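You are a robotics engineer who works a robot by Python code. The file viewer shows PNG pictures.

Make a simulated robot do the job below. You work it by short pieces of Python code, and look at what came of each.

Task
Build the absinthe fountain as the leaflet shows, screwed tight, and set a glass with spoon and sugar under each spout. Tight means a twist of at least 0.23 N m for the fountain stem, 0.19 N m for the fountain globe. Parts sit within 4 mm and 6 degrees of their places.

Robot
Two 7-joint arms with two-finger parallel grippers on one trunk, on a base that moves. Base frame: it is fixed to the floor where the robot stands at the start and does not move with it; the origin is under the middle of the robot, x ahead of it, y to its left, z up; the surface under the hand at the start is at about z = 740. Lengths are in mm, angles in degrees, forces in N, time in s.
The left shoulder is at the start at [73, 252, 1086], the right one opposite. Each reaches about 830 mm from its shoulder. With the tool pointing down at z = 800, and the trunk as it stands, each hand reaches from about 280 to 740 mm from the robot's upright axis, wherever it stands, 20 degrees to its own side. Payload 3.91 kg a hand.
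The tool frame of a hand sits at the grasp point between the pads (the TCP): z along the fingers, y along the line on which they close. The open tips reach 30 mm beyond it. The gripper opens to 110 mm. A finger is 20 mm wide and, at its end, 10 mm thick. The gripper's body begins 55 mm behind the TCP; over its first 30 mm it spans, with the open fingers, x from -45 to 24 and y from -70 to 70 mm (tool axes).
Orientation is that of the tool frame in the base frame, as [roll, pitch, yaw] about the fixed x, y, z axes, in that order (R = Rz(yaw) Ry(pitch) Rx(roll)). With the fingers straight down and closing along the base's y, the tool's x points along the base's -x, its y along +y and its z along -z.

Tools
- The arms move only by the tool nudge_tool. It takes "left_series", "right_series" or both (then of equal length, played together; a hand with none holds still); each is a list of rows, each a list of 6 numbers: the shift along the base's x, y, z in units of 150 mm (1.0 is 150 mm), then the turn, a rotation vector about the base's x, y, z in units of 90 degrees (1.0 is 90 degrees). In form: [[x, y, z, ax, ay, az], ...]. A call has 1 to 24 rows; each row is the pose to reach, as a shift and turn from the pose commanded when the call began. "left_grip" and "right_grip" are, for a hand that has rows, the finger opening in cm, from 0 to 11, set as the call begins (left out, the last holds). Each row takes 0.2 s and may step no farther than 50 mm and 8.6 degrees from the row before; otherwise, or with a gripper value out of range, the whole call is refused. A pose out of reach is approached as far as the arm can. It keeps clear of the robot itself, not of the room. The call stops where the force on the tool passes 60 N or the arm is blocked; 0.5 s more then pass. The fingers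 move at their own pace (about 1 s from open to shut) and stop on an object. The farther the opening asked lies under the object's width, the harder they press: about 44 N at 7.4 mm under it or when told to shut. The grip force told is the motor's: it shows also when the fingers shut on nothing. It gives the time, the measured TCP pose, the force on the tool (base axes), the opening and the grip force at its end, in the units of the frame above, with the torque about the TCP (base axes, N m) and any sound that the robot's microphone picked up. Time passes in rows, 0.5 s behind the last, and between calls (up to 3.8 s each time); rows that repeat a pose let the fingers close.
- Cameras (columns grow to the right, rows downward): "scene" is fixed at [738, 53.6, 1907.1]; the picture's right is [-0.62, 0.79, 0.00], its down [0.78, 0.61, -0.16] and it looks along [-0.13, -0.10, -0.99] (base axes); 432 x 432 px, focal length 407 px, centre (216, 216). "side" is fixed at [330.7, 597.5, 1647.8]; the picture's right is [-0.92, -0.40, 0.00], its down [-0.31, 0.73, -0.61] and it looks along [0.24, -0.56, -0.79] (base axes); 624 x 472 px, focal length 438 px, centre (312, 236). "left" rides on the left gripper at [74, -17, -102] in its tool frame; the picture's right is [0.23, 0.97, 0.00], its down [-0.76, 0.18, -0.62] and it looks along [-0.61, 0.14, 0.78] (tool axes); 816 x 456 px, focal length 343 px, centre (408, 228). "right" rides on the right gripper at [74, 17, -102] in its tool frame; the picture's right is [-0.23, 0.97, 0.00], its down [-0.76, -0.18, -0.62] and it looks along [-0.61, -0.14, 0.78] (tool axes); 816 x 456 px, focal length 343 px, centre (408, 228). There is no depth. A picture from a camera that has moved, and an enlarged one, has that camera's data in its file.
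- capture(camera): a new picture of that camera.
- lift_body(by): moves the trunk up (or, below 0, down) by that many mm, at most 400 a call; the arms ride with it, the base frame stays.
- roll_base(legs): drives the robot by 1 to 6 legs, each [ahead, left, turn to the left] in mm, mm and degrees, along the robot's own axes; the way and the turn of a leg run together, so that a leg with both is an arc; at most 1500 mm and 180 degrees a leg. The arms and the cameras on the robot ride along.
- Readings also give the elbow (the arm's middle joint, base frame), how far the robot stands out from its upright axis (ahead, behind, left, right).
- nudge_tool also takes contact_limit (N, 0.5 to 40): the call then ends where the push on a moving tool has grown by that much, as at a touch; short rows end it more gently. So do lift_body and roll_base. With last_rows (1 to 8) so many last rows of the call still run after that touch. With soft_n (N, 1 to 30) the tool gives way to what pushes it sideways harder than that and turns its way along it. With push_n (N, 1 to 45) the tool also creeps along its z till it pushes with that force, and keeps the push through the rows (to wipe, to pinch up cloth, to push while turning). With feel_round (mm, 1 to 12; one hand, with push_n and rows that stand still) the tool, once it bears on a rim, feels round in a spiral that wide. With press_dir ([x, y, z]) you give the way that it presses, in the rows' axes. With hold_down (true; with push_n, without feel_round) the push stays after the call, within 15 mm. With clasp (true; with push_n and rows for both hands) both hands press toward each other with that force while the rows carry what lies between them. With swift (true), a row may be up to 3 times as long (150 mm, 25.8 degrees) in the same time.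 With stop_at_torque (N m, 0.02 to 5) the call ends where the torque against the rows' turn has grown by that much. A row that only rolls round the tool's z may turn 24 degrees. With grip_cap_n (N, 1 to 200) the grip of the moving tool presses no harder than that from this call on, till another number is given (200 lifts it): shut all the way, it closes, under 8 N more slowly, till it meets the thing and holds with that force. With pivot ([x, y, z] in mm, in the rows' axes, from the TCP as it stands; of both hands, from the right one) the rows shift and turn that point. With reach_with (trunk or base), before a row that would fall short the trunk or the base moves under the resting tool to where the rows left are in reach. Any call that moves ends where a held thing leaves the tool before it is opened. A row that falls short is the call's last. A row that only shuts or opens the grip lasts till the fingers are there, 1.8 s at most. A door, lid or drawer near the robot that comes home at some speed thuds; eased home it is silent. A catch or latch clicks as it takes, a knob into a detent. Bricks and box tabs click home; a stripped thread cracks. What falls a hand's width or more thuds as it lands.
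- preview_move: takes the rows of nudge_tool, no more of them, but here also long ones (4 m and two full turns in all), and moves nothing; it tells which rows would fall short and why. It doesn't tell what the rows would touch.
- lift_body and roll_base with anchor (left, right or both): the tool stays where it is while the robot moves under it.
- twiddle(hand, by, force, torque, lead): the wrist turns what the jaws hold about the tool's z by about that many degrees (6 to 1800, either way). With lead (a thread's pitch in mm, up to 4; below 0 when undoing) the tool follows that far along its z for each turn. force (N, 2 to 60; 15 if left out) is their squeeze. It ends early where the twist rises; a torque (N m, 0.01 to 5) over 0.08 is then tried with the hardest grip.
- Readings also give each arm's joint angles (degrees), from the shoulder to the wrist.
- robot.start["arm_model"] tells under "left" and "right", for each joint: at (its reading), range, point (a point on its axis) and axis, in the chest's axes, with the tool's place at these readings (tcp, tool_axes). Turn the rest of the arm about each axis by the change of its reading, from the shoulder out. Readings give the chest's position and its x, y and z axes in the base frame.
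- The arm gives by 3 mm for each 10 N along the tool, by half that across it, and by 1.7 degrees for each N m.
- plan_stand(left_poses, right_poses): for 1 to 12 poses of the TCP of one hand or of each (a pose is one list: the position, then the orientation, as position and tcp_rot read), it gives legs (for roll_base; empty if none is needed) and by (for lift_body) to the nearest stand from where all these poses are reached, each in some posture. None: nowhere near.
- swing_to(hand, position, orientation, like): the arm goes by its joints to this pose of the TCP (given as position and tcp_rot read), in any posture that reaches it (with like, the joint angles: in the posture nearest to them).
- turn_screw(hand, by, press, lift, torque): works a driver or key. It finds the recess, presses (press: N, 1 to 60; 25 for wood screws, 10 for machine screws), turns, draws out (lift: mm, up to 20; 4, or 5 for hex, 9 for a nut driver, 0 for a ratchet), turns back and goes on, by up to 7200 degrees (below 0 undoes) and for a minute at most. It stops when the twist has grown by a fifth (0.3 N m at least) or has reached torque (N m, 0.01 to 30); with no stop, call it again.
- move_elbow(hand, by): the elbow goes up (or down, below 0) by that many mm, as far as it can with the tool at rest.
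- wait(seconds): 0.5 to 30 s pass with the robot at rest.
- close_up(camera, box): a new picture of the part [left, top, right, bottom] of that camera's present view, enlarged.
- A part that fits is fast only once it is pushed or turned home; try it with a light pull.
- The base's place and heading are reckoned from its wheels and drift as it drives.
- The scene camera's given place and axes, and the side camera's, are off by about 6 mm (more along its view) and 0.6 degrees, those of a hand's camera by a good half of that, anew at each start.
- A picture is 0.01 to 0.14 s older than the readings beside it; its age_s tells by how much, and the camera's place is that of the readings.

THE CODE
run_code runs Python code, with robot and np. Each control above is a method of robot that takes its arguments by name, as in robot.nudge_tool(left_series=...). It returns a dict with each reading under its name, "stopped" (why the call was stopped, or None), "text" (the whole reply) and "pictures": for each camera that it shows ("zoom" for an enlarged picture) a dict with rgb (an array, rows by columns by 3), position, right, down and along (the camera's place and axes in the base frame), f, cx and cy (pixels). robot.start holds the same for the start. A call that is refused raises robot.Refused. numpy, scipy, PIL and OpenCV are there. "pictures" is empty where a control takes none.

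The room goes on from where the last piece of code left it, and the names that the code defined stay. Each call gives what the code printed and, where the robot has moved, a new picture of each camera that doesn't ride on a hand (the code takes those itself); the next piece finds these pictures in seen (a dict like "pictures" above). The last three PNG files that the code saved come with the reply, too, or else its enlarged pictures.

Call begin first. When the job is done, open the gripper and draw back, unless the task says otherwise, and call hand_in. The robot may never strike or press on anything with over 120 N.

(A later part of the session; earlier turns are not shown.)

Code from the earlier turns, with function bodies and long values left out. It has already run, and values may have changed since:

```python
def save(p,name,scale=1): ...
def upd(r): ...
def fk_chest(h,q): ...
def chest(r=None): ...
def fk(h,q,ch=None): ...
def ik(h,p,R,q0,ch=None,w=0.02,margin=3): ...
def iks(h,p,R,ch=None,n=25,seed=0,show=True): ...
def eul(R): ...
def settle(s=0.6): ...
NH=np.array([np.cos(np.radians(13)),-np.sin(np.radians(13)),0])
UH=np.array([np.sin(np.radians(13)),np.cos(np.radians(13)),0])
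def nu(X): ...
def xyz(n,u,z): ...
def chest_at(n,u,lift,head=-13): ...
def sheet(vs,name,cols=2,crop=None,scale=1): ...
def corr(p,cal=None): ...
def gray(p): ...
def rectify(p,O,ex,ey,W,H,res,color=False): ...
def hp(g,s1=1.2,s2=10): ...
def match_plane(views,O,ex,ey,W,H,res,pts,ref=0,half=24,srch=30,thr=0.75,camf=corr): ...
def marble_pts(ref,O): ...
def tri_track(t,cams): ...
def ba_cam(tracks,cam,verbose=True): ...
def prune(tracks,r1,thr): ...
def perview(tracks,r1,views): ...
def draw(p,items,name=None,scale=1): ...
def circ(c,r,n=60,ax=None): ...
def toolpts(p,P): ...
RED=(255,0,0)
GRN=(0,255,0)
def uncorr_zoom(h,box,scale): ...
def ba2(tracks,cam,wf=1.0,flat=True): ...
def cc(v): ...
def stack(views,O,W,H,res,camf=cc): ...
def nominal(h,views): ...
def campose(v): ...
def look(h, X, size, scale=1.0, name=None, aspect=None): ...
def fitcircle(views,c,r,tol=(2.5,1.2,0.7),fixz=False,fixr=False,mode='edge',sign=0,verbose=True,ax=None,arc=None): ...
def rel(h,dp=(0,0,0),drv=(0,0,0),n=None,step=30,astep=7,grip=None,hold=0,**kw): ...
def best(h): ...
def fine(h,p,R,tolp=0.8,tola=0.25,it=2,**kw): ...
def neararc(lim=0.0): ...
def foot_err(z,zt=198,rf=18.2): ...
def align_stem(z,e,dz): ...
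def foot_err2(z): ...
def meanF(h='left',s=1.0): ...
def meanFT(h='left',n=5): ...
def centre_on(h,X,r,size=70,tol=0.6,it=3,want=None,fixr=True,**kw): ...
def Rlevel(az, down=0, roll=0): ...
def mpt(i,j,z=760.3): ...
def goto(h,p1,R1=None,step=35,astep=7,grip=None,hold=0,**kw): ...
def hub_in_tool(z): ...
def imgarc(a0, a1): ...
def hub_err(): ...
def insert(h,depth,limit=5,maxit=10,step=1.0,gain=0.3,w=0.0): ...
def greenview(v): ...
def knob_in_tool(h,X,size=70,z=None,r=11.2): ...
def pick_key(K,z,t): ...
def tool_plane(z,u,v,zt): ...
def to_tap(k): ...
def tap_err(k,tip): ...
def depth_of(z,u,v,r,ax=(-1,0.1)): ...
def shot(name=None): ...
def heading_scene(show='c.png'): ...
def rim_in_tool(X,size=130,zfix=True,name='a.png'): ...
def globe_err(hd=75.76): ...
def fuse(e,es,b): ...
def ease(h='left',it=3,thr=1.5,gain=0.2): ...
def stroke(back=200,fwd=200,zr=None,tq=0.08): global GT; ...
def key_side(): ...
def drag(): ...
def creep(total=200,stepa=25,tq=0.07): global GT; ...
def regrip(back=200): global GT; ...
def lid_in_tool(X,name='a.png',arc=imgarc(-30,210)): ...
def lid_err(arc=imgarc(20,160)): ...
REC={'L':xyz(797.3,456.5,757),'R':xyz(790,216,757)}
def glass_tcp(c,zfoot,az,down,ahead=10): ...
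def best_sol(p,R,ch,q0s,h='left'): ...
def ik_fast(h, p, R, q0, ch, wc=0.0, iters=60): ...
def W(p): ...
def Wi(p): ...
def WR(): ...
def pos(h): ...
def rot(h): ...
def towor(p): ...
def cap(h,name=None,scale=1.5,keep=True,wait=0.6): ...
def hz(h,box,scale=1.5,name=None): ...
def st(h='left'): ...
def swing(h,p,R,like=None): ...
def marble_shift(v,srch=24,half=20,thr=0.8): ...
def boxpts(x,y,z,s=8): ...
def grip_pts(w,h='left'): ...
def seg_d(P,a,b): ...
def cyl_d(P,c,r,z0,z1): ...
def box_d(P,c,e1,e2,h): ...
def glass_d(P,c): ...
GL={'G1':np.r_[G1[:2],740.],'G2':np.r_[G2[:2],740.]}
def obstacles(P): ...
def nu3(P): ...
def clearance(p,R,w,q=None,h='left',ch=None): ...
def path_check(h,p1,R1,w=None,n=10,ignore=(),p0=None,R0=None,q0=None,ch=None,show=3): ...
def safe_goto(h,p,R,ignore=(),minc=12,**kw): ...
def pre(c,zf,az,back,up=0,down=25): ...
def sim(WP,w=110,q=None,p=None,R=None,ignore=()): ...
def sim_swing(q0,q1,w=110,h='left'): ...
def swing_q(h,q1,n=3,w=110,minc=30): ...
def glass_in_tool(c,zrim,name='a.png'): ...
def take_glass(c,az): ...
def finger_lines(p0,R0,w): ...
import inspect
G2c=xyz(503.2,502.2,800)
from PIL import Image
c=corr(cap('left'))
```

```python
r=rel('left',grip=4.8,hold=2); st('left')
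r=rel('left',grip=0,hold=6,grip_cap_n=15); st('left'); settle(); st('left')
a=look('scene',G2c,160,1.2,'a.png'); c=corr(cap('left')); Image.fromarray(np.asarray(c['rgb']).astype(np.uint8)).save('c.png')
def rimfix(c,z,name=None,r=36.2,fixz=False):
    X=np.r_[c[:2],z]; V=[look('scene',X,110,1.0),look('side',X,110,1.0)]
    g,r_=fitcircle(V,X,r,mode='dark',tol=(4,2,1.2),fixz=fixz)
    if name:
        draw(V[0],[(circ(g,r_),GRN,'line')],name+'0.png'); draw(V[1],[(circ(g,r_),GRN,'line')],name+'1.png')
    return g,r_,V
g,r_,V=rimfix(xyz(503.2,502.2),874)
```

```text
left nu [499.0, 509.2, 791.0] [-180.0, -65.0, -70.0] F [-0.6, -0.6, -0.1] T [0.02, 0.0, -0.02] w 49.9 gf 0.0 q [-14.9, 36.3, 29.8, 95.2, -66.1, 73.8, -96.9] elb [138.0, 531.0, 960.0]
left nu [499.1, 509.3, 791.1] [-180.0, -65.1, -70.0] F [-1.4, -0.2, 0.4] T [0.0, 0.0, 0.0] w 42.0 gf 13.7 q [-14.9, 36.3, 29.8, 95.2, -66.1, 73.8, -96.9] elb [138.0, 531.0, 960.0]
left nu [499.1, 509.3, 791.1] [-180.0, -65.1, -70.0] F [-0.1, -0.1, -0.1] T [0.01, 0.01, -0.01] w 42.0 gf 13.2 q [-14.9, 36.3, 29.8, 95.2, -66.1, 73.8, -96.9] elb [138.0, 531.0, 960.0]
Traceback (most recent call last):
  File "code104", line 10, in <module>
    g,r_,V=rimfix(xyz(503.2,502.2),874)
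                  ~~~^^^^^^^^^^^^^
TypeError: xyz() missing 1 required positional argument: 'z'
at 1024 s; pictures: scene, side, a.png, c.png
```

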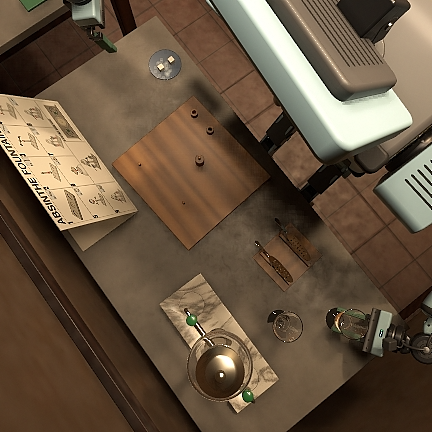

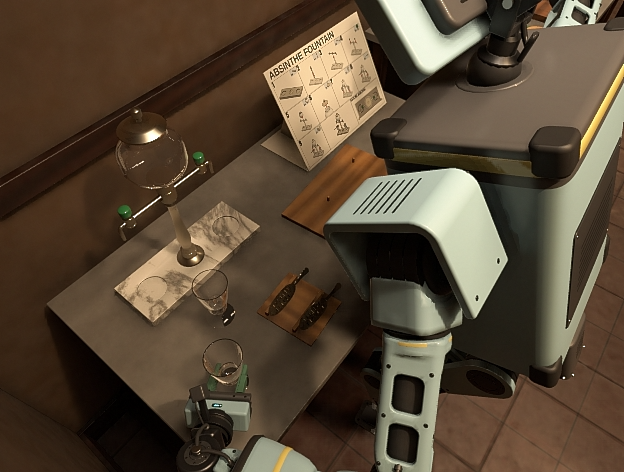

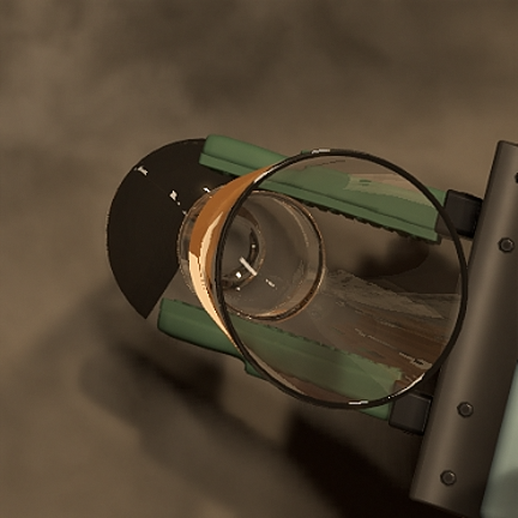

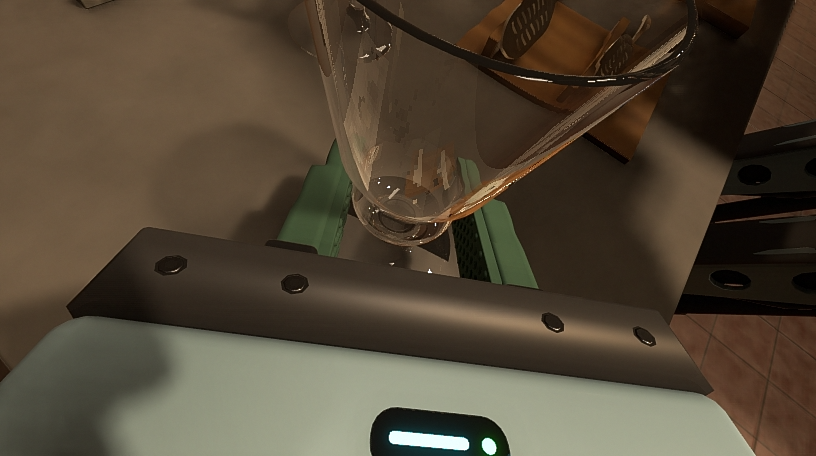

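```python
g0,r_,V=rimfix(xyz(503.2,502.2,0),874); p0,R0=best('left'); Gt0=R0.inv().apply(g0-p0); print('in tool',Gt0.round(2))
ref_c=np.asarray(cap('left')['rgb']).copy()
r=rel('left',(0,0,15),n=4,hold=1); settle(); st('left')
g1,r_,V=rimfix(g0,889); p1,R1=best('left'); print('in tool',R1.inv().apply(g1-p1).round(2))
c=np.asarray(cap('left')['rgb']); Image.fromarray(((c.astype(float)+ref_c)/2).astype(np.uint8)).save('c.png')
```

```text
circle nu [502.44, 501.81, 874.4] r 35.96 n [75, 77] mad 0.14
in tool [ 78.2   0.8 -28.4]
left nu [500.5, 508.0, 805.1] [-180.0, -65.0, -70.0] F [0.3, 0.1, -3.5] T [0.02, 0.03, 0.01] w 42.0 gf 13.2 q [-16.2, 36.9, 31.3, 97.7, -65.6, 73.5, -94.8] elb [132.0, 532.0, 966.0]
circle nu [503.1, 501.4, 888.72] r 35.96 n [74, 82] mad 0.13
in tool [ 78.4   0.8 -28.5]
at 1028 s; pictures: scene, side, c.png
```

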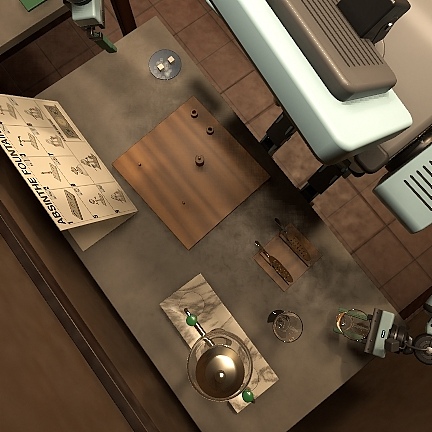

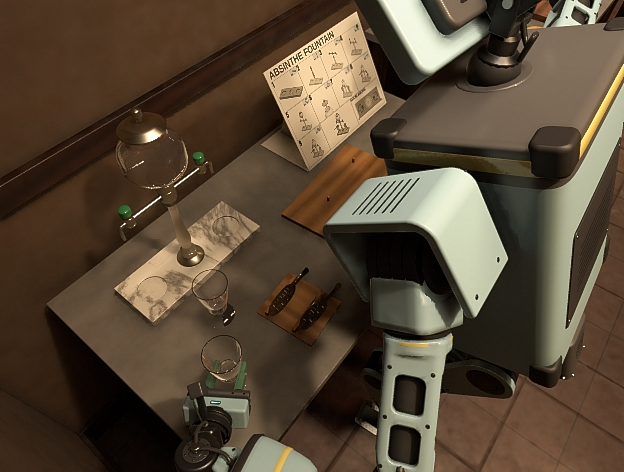

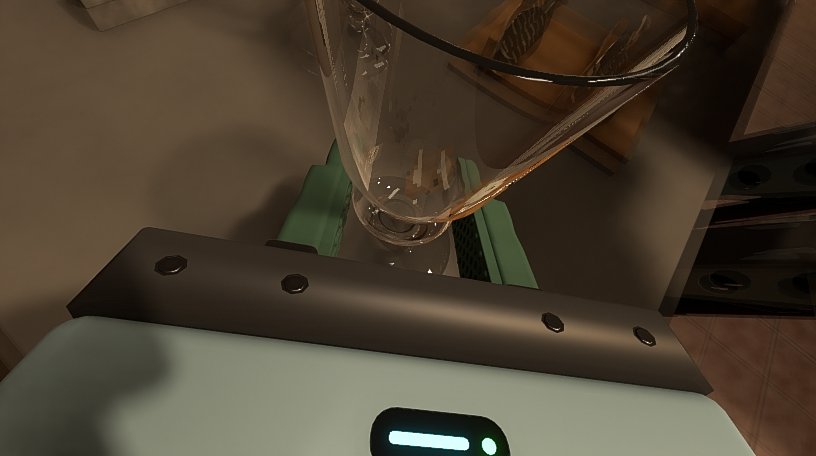

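```python
RECF={}
for k in 'LR':
    X=REC[k].copy(); X[2]=760.3
    V=[look('scene',X,110,1.0),look('side',X,110,1.0)]
    try:
        g,r_=fitcircle(V,X,34,tol=(3,1.5,1),fixz=True); RECF[k]=g
        g2,r2=fitcircle(V[1:],X,34,tol=(3,1.5,1),fixz=True)
        draw(V[1],[(circ(g,r_),GRN,'line')],k+'.png')
    except Exception as e: print(e)
WP=[pre(GL['G2'],740,-70,0,45),pre(xyz(650,530,0),740,-70,0,45),pre(REC['L'],740,-70,70,45),pre(REC['L'],740,-70,0,45),pre(REC['L'],757,-70,0,0)]
sim(WP,w=42,ignore=('G2',))
```

```text
circle nu [797.45, 457.04, 760.3] r 34.52 n [39, 57] mad 0.1
circle nu [797.47, 457.14, 760.3] r 34.57 n [57] mad 0.09
circle nu [789.25, 216.63, 760.3] r 34.61 n [77, 66] mad 0.26
circle nu [789.33, 216.91, 760.3] r 34.5 n [64] mad 0.07
  clear [(('finger', 'table'), 46), (('body', 'table'), 54), (('wrist', 'table'), 81)] q [-19, 38, 35, 102, -64, 74, -91] mg 41 e 0
    at [498. 510. 836.] elb [125. 540. 977.]
  clear [(('finger', 'G1'), 57), (('finger', 'marble'), 74), (('finger', 'table'), 74)] q [13, 49, 13, 79, -65, 73, -88] mg 42 e 0
    at [645. 538. 836.] elb [267. 575. 967.]
  clear [(('finger', 'marble'), 54), (('finger', 'G1'), 59), (('finger', 'table'), 74)] q [42, 44, -4, 59, -71, 75, -89] mg 40 e 0
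    at [754. 523. 836.] elb [380. 552. 968.]
  clear [(('body', 'manifold'), 44), (('body', 'spout'), 45), (('finger', 'marble'), 54)] q [46, 40, -9, 61, -75, 69, -84] mg 41 e 0
    at [792. 464. 836.] elb [404. 530. 959.]
  clear [(('finger', 'marble'), 26), (('body', 'marble'), 33), (('body', 'spout'), 45)] q [47, 38, -10, 55, -75, 69, -89] mg 46 e 0
    at [792. 464. 808.] elb [411. 521. 955.]
at 1028 s; pictures: L.png, R.png
```

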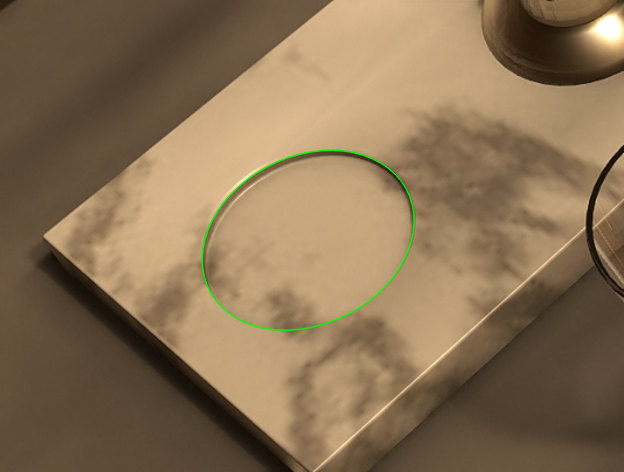

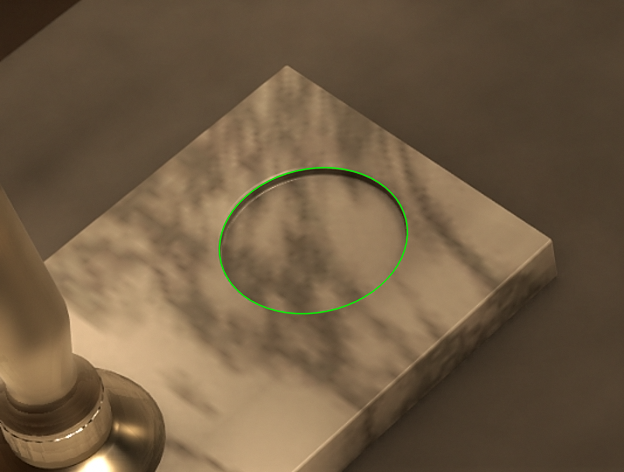

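```python
for p,R in WP[:3]:
    safe_goto('left',p,R,ignore=('G2',),step=14); st('left')
settle(); p1,R1=best('left'); g1,r_,V=rimfix(p1+R1.apply(Gt0),(p1+R1.apply(Gt0))[2]); print('in tool',R1.inv().apply(g1-p1).round(2))
c=np.asarray(cap('left')['rgb']); Image.fromarray(c.astype(np.uint8)).save('c.png')
```

```text
left nu [495.9, 509.7, 836.1] [-180.0, -65.0, -70.0] F [-0.1, -0.8, -2.1] T [0.01, 0.0, 0.03] w 42.0 gf 13.3 q [-19.2, 37.8, 35.3, 102.3, -64.2, 73.8, -91.2] elb [125.0, 536.0, 976.0]
left nu [646.6, 538.9, 835.7] [-180.0, -65.0, -69.9] F [-0.2, -1.1, -2.5] T [0.01, -0.02, 0.0] w 42.0 gf 13.9 q [13.3, 48.2, 13.6, 79.4, -65.7, 73.5, -88.1] elb [269.0, 575.0, 966.0]
left nu [752.6, 523.2, 835.8] [-180.0, -65.0, -70.0] F [0.3, -0.2, -3.1] T [0.03, 0.03, 0.01] w 42.0 gf 13.7 q [40.9, 44.0, -2.8, 59.4, -72.2, 75.2, -88.9] elb [377.0, 551.0, 967.0]
circle nu [757.13, 517.45, 918.85] r 36.07 n [57, 89] mad 0.15
in tool [ 78.6  -0.5 -28.3]
at 1038 s; pictures: scene, side, c.png
```

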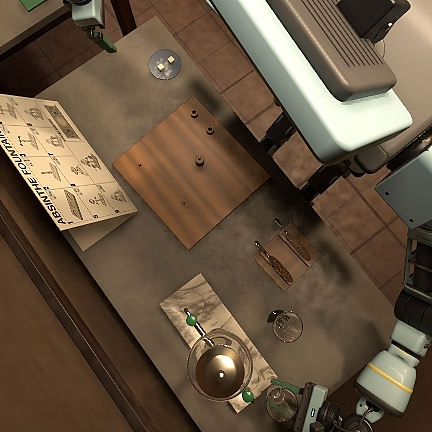

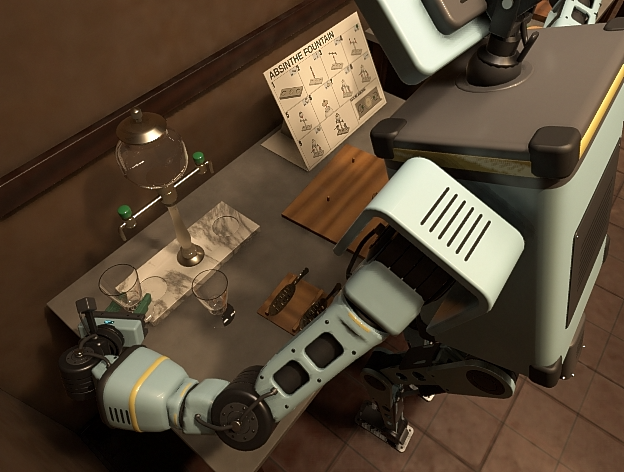

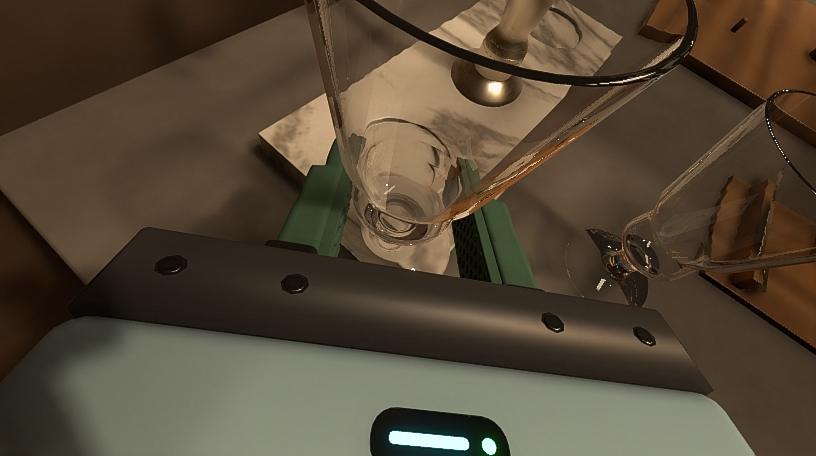

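```python
Gt=R1.inv().apply(g1-p1)
def rim_to(X,R,**kw):
    return X-R.apply(Gt),R
RL=Rlevel(-70,25)
p,R=rim_to(xyz(797.4,456.9,915),RL); safe_goto('left',p,R,ignore=('G2',),step=10,contact_limit=4); st('left')
p,R=rim_to(xyz(797.4,456.9,901),RL); safe_goto('left',p,R,ignore=('G2',),step=6,contact_limit=3); fine('left',p,R); settle(); st('left')
p1,R1=best('left'); X=p1+R1.apply(Gt); g1,r_,V=rimfix(X,X[2],'r'); print('in tool',R1.inv().apply(g1-p1).round(2))
v=look('side',xyz(797.4,456.9,790),150,1.5); draw(v,[(circ(RECF['L'],34.5),GRN,'line'),(circ(g1-[0,0,131],32.5),RED,'line')],'c.png')
```

```text
left nu [792.6, 461.5, 833.6] [-180.0, -65.0, -69.9] F [0.2, 0.2, -2.3] T [-0.01, 0.01, -0.01] w 42.0 gf 13.8 q [45.8, 38.9, -8.3, 61.3, -76.6, 69.4, -84.1] elb [406.0, 528.0, 955.0]
left nu [793.2, 462.4, 816.9] [-180.0, -65.0, -70.0] F [-0.8, 0.4, -2.7] T [0.01, 0.05, 0.0] w 42.0 gf 13.8 q [46.5, 37.8, -8.7, 57.6, -76.4, 69.6, -87.4] elb [411.0, 522.0, 955.0]
circle nu [798.04, 457.14, 900.06] r 36.02 n [38, 87] mad 0.13
in tool [ 78.6  -0.9 -28.9]
at 1048 s; pictures: scene, side, r0.png, r1.png, c.png
```

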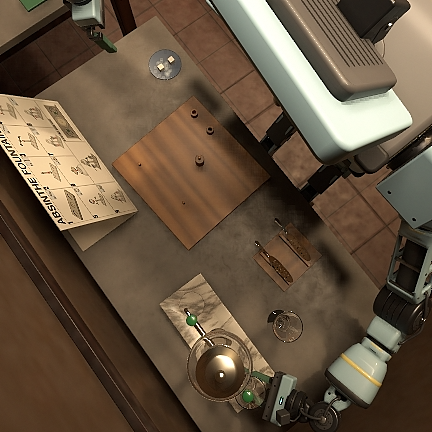

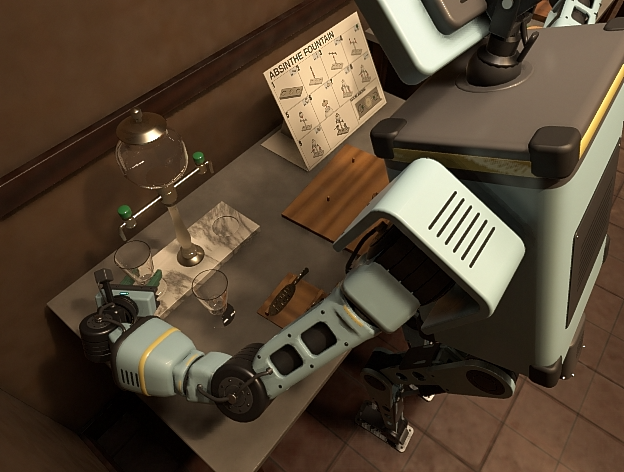

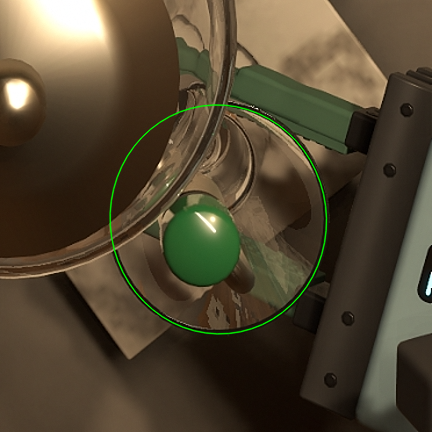

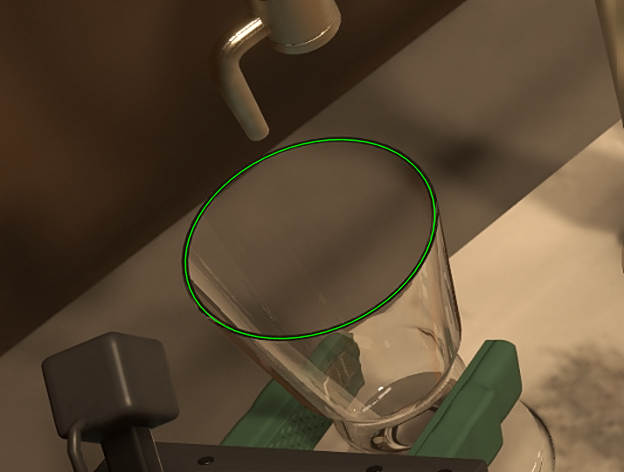

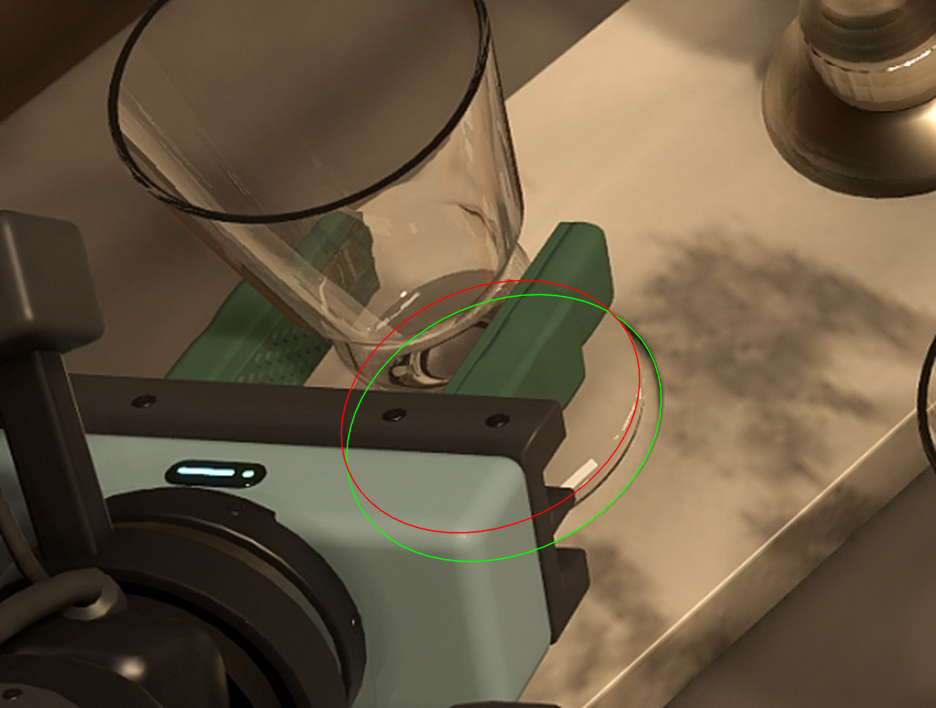

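```python
z0=pos('left')[2]
r=rel('left',list(-0.5*NH[:2])+[-4],n=4,hold=1,contact_limit=3); settle(); st('left')
r=rel('left',(0,0,-8),n=16,contact_limit=3); settle(); st('left'); print('dz',pos('left')[2]-z0)
p1,R1=best('left'); X=p1+R1.apply(Gt); g1,r_,V=rimfix(X,X[2]); print('in tool',R1.inv().apply(g1-p1).round(2))
v=look('side',xyz(797.4,456.9,790),150,1.5); draw(v,[(circ(RECF['L'],34.5),GRN,'line')],'c.png'); print(meanF('left'))
```

```text
left nu [794.7, 461.6, 813.4] [-180.0, -65.0, -70.0] F [-1.4, -0.2, -1.3] T [0.04, 0.0, 0.01] w 42.0 gf 13.9 q [46.5, 37.5, -8.8, 57.1, -76.4, 69.5, -87.9] elb [407.0, 519.0, 955.0]
STOP: stopped in row 13 (left hand): the force on the tool changed by as much as was asked; the commanded pose now lies on the row's line, as far along as the tool got
left nu [792.2, 461.0, 809.0] [-180.0, -65.1, -70.0] F [0.6, 0.6, 0.5] T [0.01, 0.03, 0.01] w 42.0 gf 13.7 q [46.5, 37.1, -8.9, 56.2, -76.3, 69.4, -88.8] elb [407.0, 519.0, 952.0]
dz -7.899999999999977
circle nu [797.15, 455.15, 891.11] r 36.03 n [34, 87] mad 0.11
in tool [ 78.2  -0.9 -27.9]
[0.1 0.2 0.1]
at 1055 s; pictures: scene, side, c.png
```

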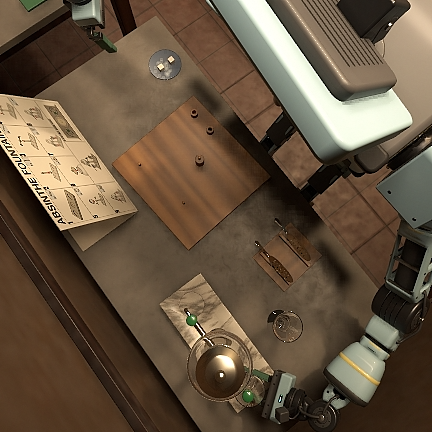

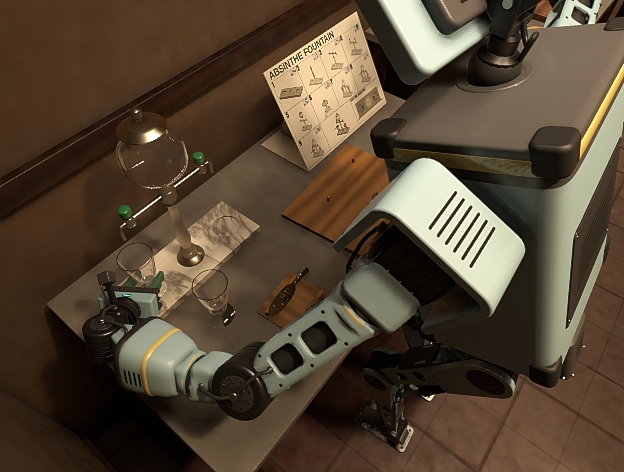

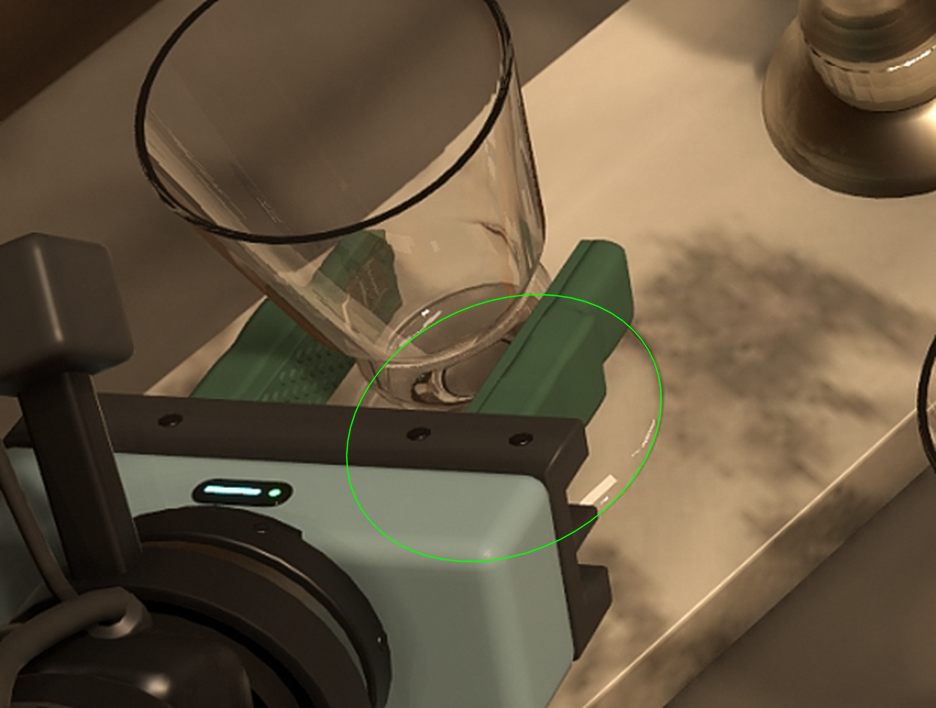

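```python
r=rel('left',1.3*UH+0.2*NH,n=3,hold=2,contact_limit=3); settle(); st('left')
for k in range(2):
    p1,R1=best('left'); X=p1+R1.apply(Gt); g1,r_,V=rimfix(X,X[2])
print(meanF('left'))
```

```text
left nu [793.2, 461.9, 808.3] [-180.0, -65.0, -70.0] F [0.3, -0.7, -2.3] T [0.04, -0.01, 0.01] w 42.0 gf 13.3 q [46.7, 37.1, -9.0, 56.0, -76.3, 69.5, -88.8] elb [412.0, 520.0, 953.0]
circle nu [797.95, 455.96, 891.57] r 36.03 n [32, 89] mad 0.11
circle nu [797.94, 456.0, 891.62] r 36.02 n [32, 90] mad 0.12
[-0.2 -0.  -2.3]
at 1059 s; pictures: scene, side, 1640_zoom.png, 1644_zoom.png, 1646_zoom.png
```

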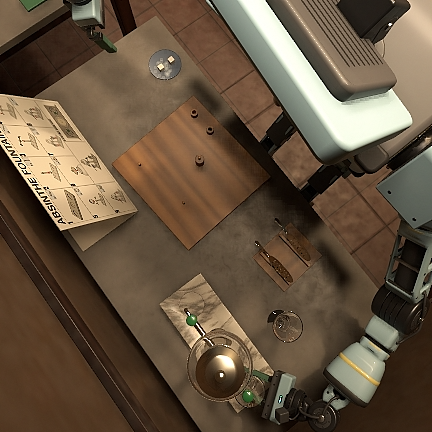

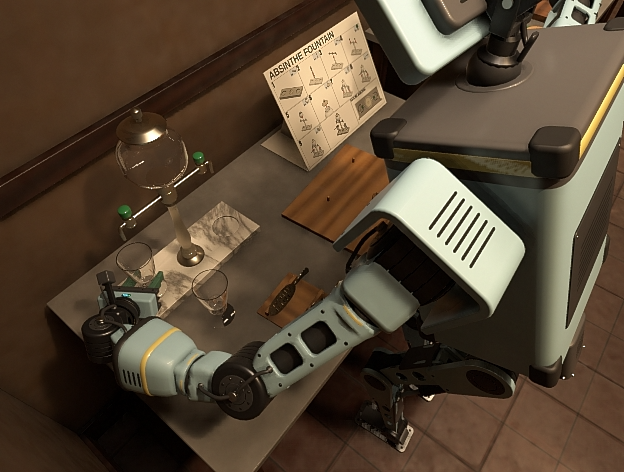

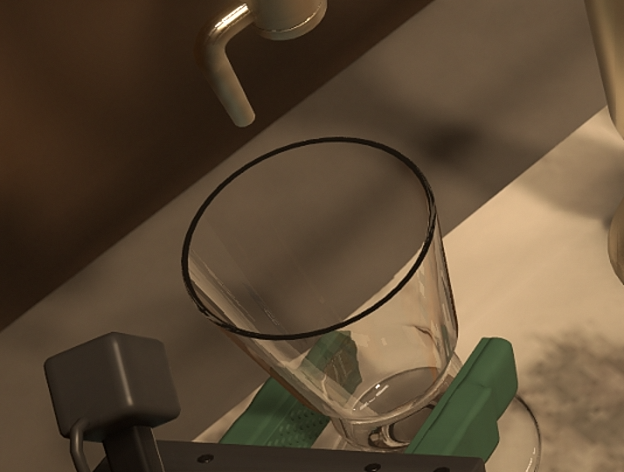

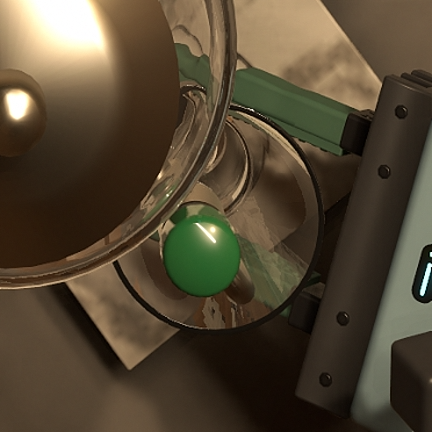

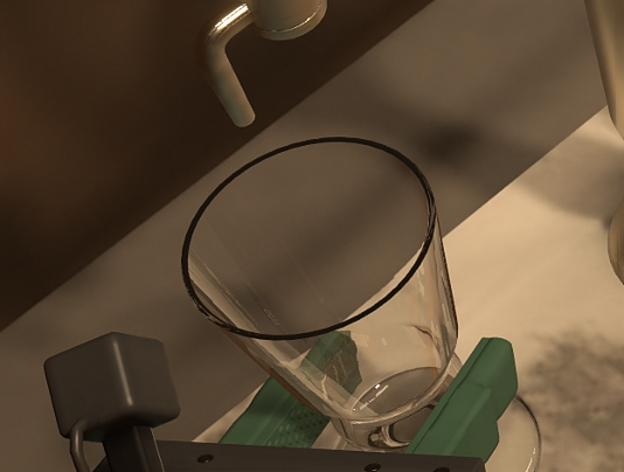

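```python
r=rel('left',0.4*UH+[0,0,-2],n=6,hold=1,contact_limit=2.5); settle(); st('left'); F=meanF('left'); print(F)
p1,R1=best('left'); X=p1+R1.apply(Gt); g1,r_,V=rimfix(X,X[2])
if F[2]>-1.2:
    r=rel('left',grip=5.0,hold=3); st('left'); r=rel('left',grip=8.0,hold=3); st('left')
    g1,r_,V=rimfix(X,X[2])
```

```text
STOP: stopped in row 7 (left hand): the force on the tool changed by as much as was asked; the commanded pose now lies on the row's line, as far along as the tool got
left nu [792.5, 462.0, 808.1] [-180.0, -65.1, -70.0] F [-0.5, 0.6, 0.0] T [-0.01, 0.0, 0.02] w 42.0 gf 13.5 q [46.9, 37.1, -9.0, 55.5, -76.2, 69.7, -89.2] elb [412.0, 515.0, 951.0]
[-0.   0.3  0.1]
circle nu [797.94, 457.3, 891.06] r 36.05 n [36, 88] mad 0.11
left nu [792.5, 461.9, 808.1] [-180.0, -65.1, -70.0] F [0.3, -0.2, 0.3] T [0.0, -0.01, -0.02] w 49.8 gf 0.0 q [46.9, 37.1, -9.0, 55.5, -76.2, 69.7, -89.2] elb [412.0, 515.0, 951.0]
left nu [792.5, 461.9, 808.1] [-180.0, -65.1, -70.0] F [0.2, 0.8, -1.4] T [-0.04, 0.02, 0.01] w 80.0 gf 0.1 q [46.9, 37.1, -9.0, 55.5, -76.2, 69.7, -89.2] elb [412.0, 515.0, 951.0]
circle nu [797.9, 457.27, 891.09] r 36.03 n [44, 87] mad 0.13
at 1066 s; pictures: scene, side, 1657_zoom.png, 1661_zoom.png, 1663_zoom.png
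```

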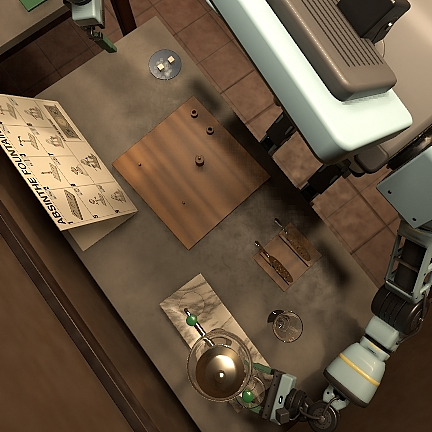

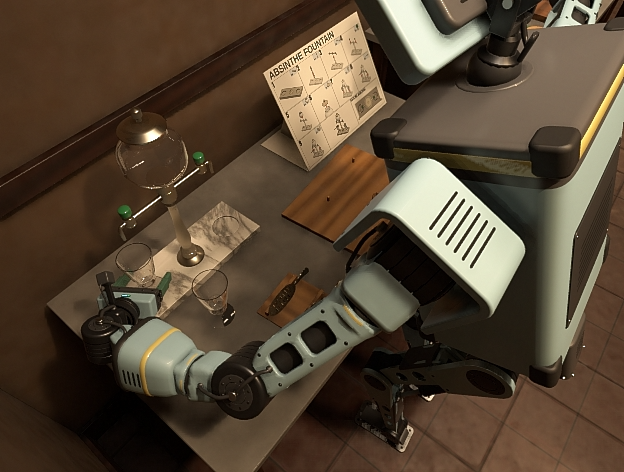

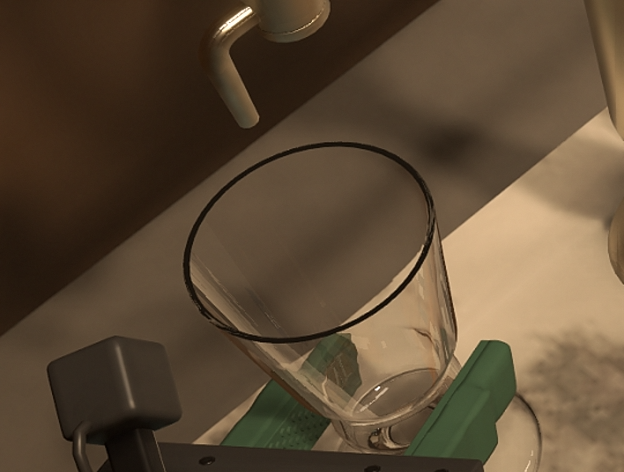

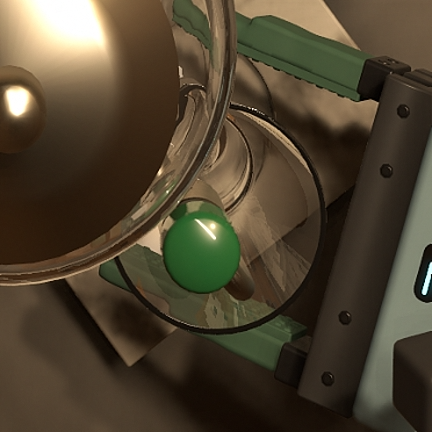

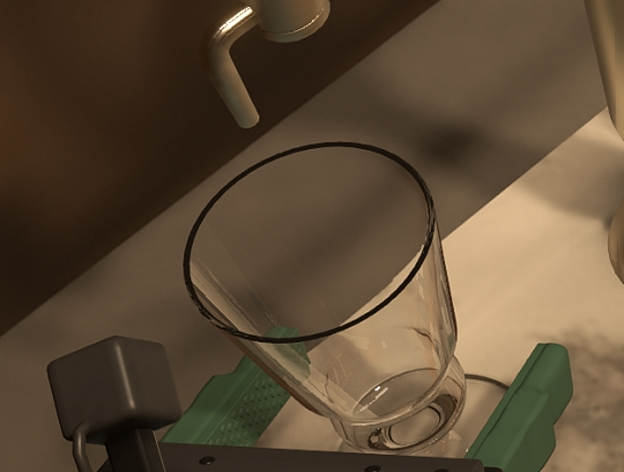

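```python
GL['G2']=xyz(797.9,457.3,757); RIM={'L':g1.copy()}
d=RL.apply([0,0,1]); d[2]=0; d/=np.linalg.norm(d)
r=rel('left',-d*80+[0,0,5],step=10,contact_limit=4); settle(); st('left')
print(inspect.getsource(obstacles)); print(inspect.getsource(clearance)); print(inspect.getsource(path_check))
for azp,azq in [(-55,-50),(-60,-50),(-50,-45),(-45,-40)]:
    print('----',azp,azq)
    WP=[pre(xyz(650,560,0),740,-65,40,60),pre(GL['G1'],740,azp,70,60),pre(GL['G1'],740,azp,70,0)]
    p,R,q=sim(WP,w=110)
    WP=[pre(GL['G1'],740,azp,0,0),pre(GL['G1'],740,azp,0,45),pre(xyz(680,290,0),740,azq,0,45),pre(REC['R'],740,azq,70,45),pre(REC['R'],740,azq,0,45),pre(REC['R'],757,azq,0,0)]
    sim(WP,w=70,q=q,p=p,R=R,ignore=('G1',))
```

```text
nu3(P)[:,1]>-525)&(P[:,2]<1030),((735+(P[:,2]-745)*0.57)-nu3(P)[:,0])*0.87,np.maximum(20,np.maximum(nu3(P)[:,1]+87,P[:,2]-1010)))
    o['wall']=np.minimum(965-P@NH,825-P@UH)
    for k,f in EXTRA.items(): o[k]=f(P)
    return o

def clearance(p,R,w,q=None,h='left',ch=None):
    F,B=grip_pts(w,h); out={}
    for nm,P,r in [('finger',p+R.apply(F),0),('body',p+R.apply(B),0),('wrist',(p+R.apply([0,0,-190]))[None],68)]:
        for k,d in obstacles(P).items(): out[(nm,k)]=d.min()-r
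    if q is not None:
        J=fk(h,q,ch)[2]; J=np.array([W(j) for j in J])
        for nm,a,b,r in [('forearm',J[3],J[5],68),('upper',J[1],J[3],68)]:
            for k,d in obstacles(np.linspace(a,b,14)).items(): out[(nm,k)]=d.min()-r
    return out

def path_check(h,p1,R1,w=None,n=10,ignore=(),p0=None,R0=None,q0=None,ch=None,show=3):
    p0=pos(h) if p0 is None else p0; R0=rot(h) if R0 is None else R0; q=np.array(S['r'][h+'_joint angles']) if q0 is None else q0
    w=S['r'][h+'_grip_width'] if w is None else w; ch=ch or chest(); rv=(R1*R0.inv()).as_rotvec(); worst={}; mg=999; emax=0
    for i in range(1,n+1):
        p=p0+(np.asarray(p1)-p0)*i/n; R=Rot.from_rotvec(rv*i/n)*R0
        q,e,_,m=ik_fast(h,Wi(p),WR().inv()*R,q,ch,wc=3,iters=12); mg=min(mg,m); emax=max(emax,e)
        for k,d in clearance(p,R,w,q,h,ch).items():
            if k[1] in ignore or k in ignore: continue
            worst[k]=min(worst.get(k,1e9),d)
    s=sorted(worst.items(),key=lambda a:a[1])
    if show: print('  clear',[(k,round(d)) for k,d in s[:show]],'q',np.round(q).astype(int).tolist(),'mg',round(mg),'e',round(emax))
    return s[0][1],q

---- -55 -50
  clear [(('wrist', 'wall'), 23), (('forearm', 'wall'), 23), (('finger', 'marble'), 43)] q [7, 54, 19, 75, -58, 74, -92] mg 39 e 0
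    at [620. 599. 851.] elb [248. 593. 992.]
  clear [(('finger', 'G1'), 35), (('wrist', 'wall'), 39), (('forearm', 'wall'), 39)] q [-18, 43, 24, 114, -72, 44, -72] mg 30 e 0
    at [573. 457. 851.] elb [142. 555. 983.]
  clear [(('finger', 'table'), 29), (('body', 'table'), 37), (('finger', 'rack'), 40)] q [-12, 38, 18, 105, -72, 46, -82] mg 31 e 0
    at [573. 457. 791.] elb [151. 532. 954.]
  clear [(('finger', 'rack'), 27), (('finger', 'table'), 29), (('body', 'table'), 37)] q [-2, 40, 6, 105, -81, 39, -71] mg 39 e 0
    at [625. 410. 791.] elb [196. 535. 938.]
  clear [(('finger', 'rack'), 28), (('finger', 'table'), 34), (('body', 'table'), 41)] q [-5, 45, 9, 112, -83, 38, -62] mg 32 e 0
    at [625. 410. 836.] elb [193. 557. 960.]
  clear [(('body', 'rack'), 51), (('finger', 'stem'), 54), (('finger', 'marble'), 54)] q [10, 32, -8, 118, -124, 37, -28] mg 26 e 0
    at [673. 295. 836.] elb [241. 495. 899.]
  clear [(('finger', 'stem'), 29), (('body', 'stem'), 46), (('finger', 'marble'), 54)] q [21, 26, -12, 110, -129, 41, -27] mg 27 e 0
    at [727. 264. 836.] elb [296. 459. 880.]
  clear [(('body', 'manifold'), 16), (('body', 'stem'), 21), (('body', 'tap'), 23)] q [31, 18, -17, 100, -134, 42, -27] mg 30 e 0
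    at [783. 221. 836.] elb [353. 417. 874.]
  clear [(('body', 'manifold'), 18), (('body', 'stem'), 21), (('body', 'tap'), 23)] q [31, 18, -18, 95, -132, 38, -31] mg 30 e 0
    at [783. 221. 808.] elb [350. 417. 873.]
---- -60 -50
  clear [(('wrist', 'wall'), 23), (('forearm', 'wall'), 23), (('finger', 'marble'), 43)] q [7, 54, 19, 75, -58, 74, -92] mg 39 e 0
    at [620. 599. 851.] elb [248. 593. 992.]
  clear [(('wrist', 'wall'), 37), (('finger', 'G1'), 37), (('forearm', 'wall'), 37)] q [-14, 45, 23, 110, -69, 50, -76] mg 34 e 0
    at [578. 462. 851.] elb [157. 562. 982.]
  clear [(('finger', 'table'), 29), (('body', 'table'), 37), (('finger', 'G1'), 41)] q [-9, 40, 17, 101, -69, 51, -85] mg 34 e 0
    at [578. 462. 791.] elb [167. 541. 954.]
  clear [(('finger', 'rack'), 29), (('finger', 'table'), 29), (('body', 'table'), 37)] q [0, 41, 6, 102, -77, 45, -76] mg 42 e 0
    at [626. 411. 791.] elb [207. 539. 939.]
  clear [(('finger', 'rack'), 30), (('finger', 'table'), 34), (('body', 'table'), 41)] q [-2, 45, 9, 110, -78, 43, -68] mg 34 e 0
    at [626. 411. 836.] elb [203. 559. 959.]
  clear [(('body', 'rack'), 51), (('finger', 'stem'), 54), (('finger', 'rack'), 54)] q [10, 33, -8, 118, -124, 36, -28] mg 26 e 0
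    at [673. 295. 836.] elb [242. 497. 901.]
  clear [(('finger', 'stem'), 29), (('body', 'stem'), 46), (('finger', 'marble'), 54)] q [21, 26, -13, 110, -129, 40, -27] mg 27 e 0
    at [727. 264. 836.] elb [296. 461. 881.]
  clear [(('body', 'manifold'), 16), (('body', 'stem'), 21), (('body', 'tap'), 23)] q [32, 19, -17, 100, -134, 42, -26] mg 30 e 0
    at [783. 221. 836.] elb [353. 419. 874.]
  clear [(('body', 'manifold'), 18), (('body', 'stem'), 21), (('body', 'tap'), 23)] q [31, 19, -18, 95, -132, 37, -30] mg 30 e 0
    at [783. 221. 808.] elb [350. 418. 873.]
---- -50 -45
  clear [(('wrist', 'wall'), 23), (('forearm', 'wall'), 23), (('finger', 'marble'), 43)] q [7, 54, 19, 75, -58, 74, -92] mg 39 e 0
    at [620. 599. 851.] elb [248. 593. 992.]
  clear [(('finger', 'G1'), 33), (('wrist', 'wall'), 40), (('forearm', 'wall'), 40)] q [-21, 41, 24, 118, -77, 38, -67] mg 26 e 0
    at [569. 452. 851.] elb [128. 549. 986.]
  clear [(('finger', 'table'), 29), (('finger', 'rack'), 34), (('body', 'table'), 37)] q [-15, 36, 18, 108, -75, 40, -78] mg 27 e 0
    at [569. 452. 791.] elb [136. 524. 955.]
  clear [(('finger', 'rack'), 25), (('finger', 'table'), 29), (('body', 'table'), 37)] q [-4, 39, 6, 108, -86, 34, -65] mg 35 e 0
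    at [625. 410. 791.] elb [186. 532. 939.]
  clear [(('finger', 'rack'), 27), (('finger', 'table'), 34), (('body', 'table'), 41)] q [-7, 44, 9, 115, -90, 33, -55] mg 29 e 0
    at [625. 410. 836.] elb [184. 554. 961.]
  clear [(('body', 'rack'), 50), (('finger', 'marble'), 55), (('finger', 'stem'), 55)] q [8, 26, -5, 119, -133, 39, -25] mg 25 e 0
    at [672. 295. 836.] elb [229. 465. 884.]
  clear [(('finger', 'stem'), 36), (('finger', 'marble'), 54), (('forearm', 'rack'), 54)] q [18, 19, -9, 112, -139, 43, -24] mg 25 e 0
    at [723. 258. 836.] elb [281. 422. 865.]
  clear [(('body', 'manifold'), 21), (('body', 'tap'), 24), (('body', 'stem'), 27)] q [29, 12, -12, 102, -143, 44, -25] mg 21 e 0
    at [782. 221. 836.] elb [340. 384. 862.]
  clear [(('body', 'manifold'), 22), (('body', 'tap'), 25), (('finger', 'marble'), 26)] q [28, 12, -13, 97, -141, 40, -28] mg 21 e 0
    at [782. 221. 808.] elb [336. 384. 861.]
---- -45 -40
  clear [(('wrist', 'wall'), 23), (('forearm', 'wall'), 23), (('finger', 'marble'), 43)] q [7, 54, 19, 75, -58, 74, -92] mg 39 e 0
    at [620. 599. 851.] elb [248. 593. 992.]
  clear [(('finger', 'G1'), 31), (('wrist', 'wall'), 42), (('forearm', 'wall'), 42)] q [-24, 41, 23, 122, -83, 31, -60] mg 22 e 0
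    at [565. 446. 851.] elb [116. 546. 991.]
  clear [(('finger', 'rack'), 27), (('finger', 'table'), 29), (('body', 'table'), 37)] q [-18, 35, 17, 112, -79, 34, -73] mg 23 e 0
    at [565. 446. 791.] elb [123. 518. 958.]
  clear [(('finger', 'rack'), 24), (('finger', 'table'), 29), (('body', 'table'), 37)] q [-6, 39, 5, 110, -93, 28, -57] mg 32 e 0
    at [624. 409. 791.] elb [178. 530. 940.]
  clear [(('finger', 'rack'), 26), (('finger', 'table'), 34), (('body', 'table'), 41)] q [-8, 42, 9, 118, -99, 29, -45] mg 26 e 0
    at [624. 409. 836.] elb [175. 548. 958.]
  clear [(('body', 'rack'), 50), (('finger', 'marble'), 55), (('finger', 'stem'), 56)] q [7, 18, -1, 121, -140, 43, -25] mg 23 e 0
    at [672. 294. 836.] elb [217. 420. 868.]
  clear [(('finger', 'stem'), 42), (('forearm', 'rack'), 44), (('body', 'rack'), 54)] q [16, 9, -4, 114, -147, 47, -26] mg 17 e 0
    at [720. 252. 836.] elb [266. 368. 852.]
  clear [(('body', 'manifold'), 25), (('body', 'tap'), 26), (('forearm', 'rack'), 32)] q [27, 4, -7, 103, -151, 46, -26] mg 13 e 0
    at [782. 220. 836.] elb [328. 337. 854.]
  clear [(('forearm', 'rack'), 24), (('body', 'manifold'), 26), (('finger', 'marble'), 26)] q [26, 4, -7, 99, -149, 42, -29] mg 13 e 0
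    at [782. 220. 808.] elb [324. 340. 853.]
at 1070 s; pictures: scene, side
```

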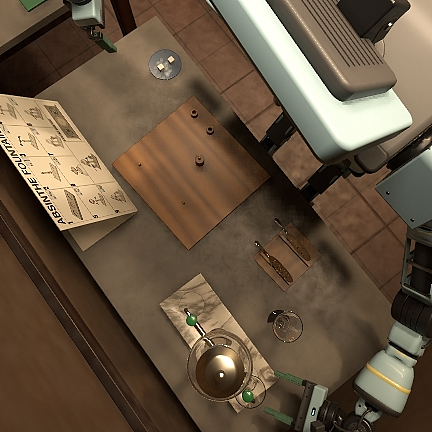

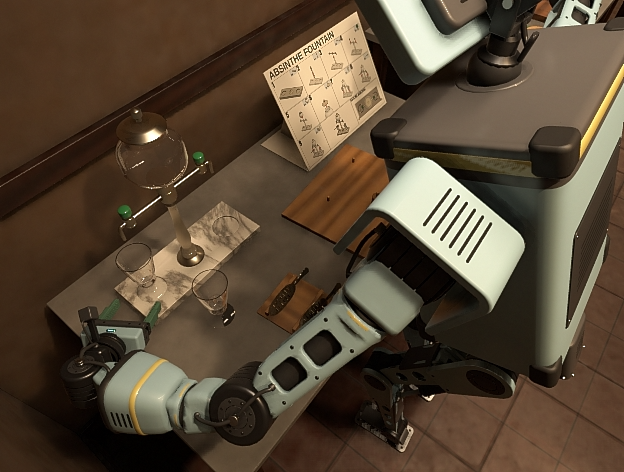

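```python
WP=[(xyz(660,535,835),Rlevel(-66,25)),pre(GL['G1'],740,-55,70,45)]
p,R,q=sim(WP,w=80)
for p,R in WP:
    safe_goto('left',p,R,step=18); st('left')
g,r_,V=rimfix(GL['G1'],874)
z,gh=glass_in_tool(GL['G1'],873.8,'c.png')
```

```text
clear [(('finger', 'marble'), 35), (('finger', 'G1'), 46), (('finger', 'G2'), 48)] q [13, 50, 10, 80, -64, 67, -87] mg 40 e 0
    at [660. 535. 835.] elb [269. 578. 970.]
  clear [(('finger', 'G1'), 16), (('finger', 'marble'), 64), (('finger', 'rack'), 69)] q [-16, 42, 22, 112, -72, 45, -74] mg 32 e 0
    at [573. 457. 836.] elb [143. 549. 975.]
left nu [659.4, 536.3, 834.9] [-179.4, -64.9, -66.6] F [0.1, -0.1, 0.7] T [-0.02, 0.0, 0.01] w 80.0 gf 0.1 q [13.4, 48.6, 11.7, 80.4, -65.2, 67.8, -86.3] elb [272.0, 575.0, 964.0]
left nu [572.1, 456.7, 835.2] [179.5, -64.9, -54.2] F [-0.4, 0.5, -1.0] T [0.01, -0.01, 0.04] w 80.0 gf 0.0 q [-15.6, 39.6, 22.8, 112.3, -74.4, 46.2, -72.9] elb [142.0, 543.0, 970.0]
circle nu [631.79, 404.42, 874.2] r 35.96 n [78, 86] mad 0.12
rim nu [638.2 402.9 873.8] r 39.61 vs plan [ 6.4 -1.4]
at 1076 s; pictures: scene, side, c.png
```

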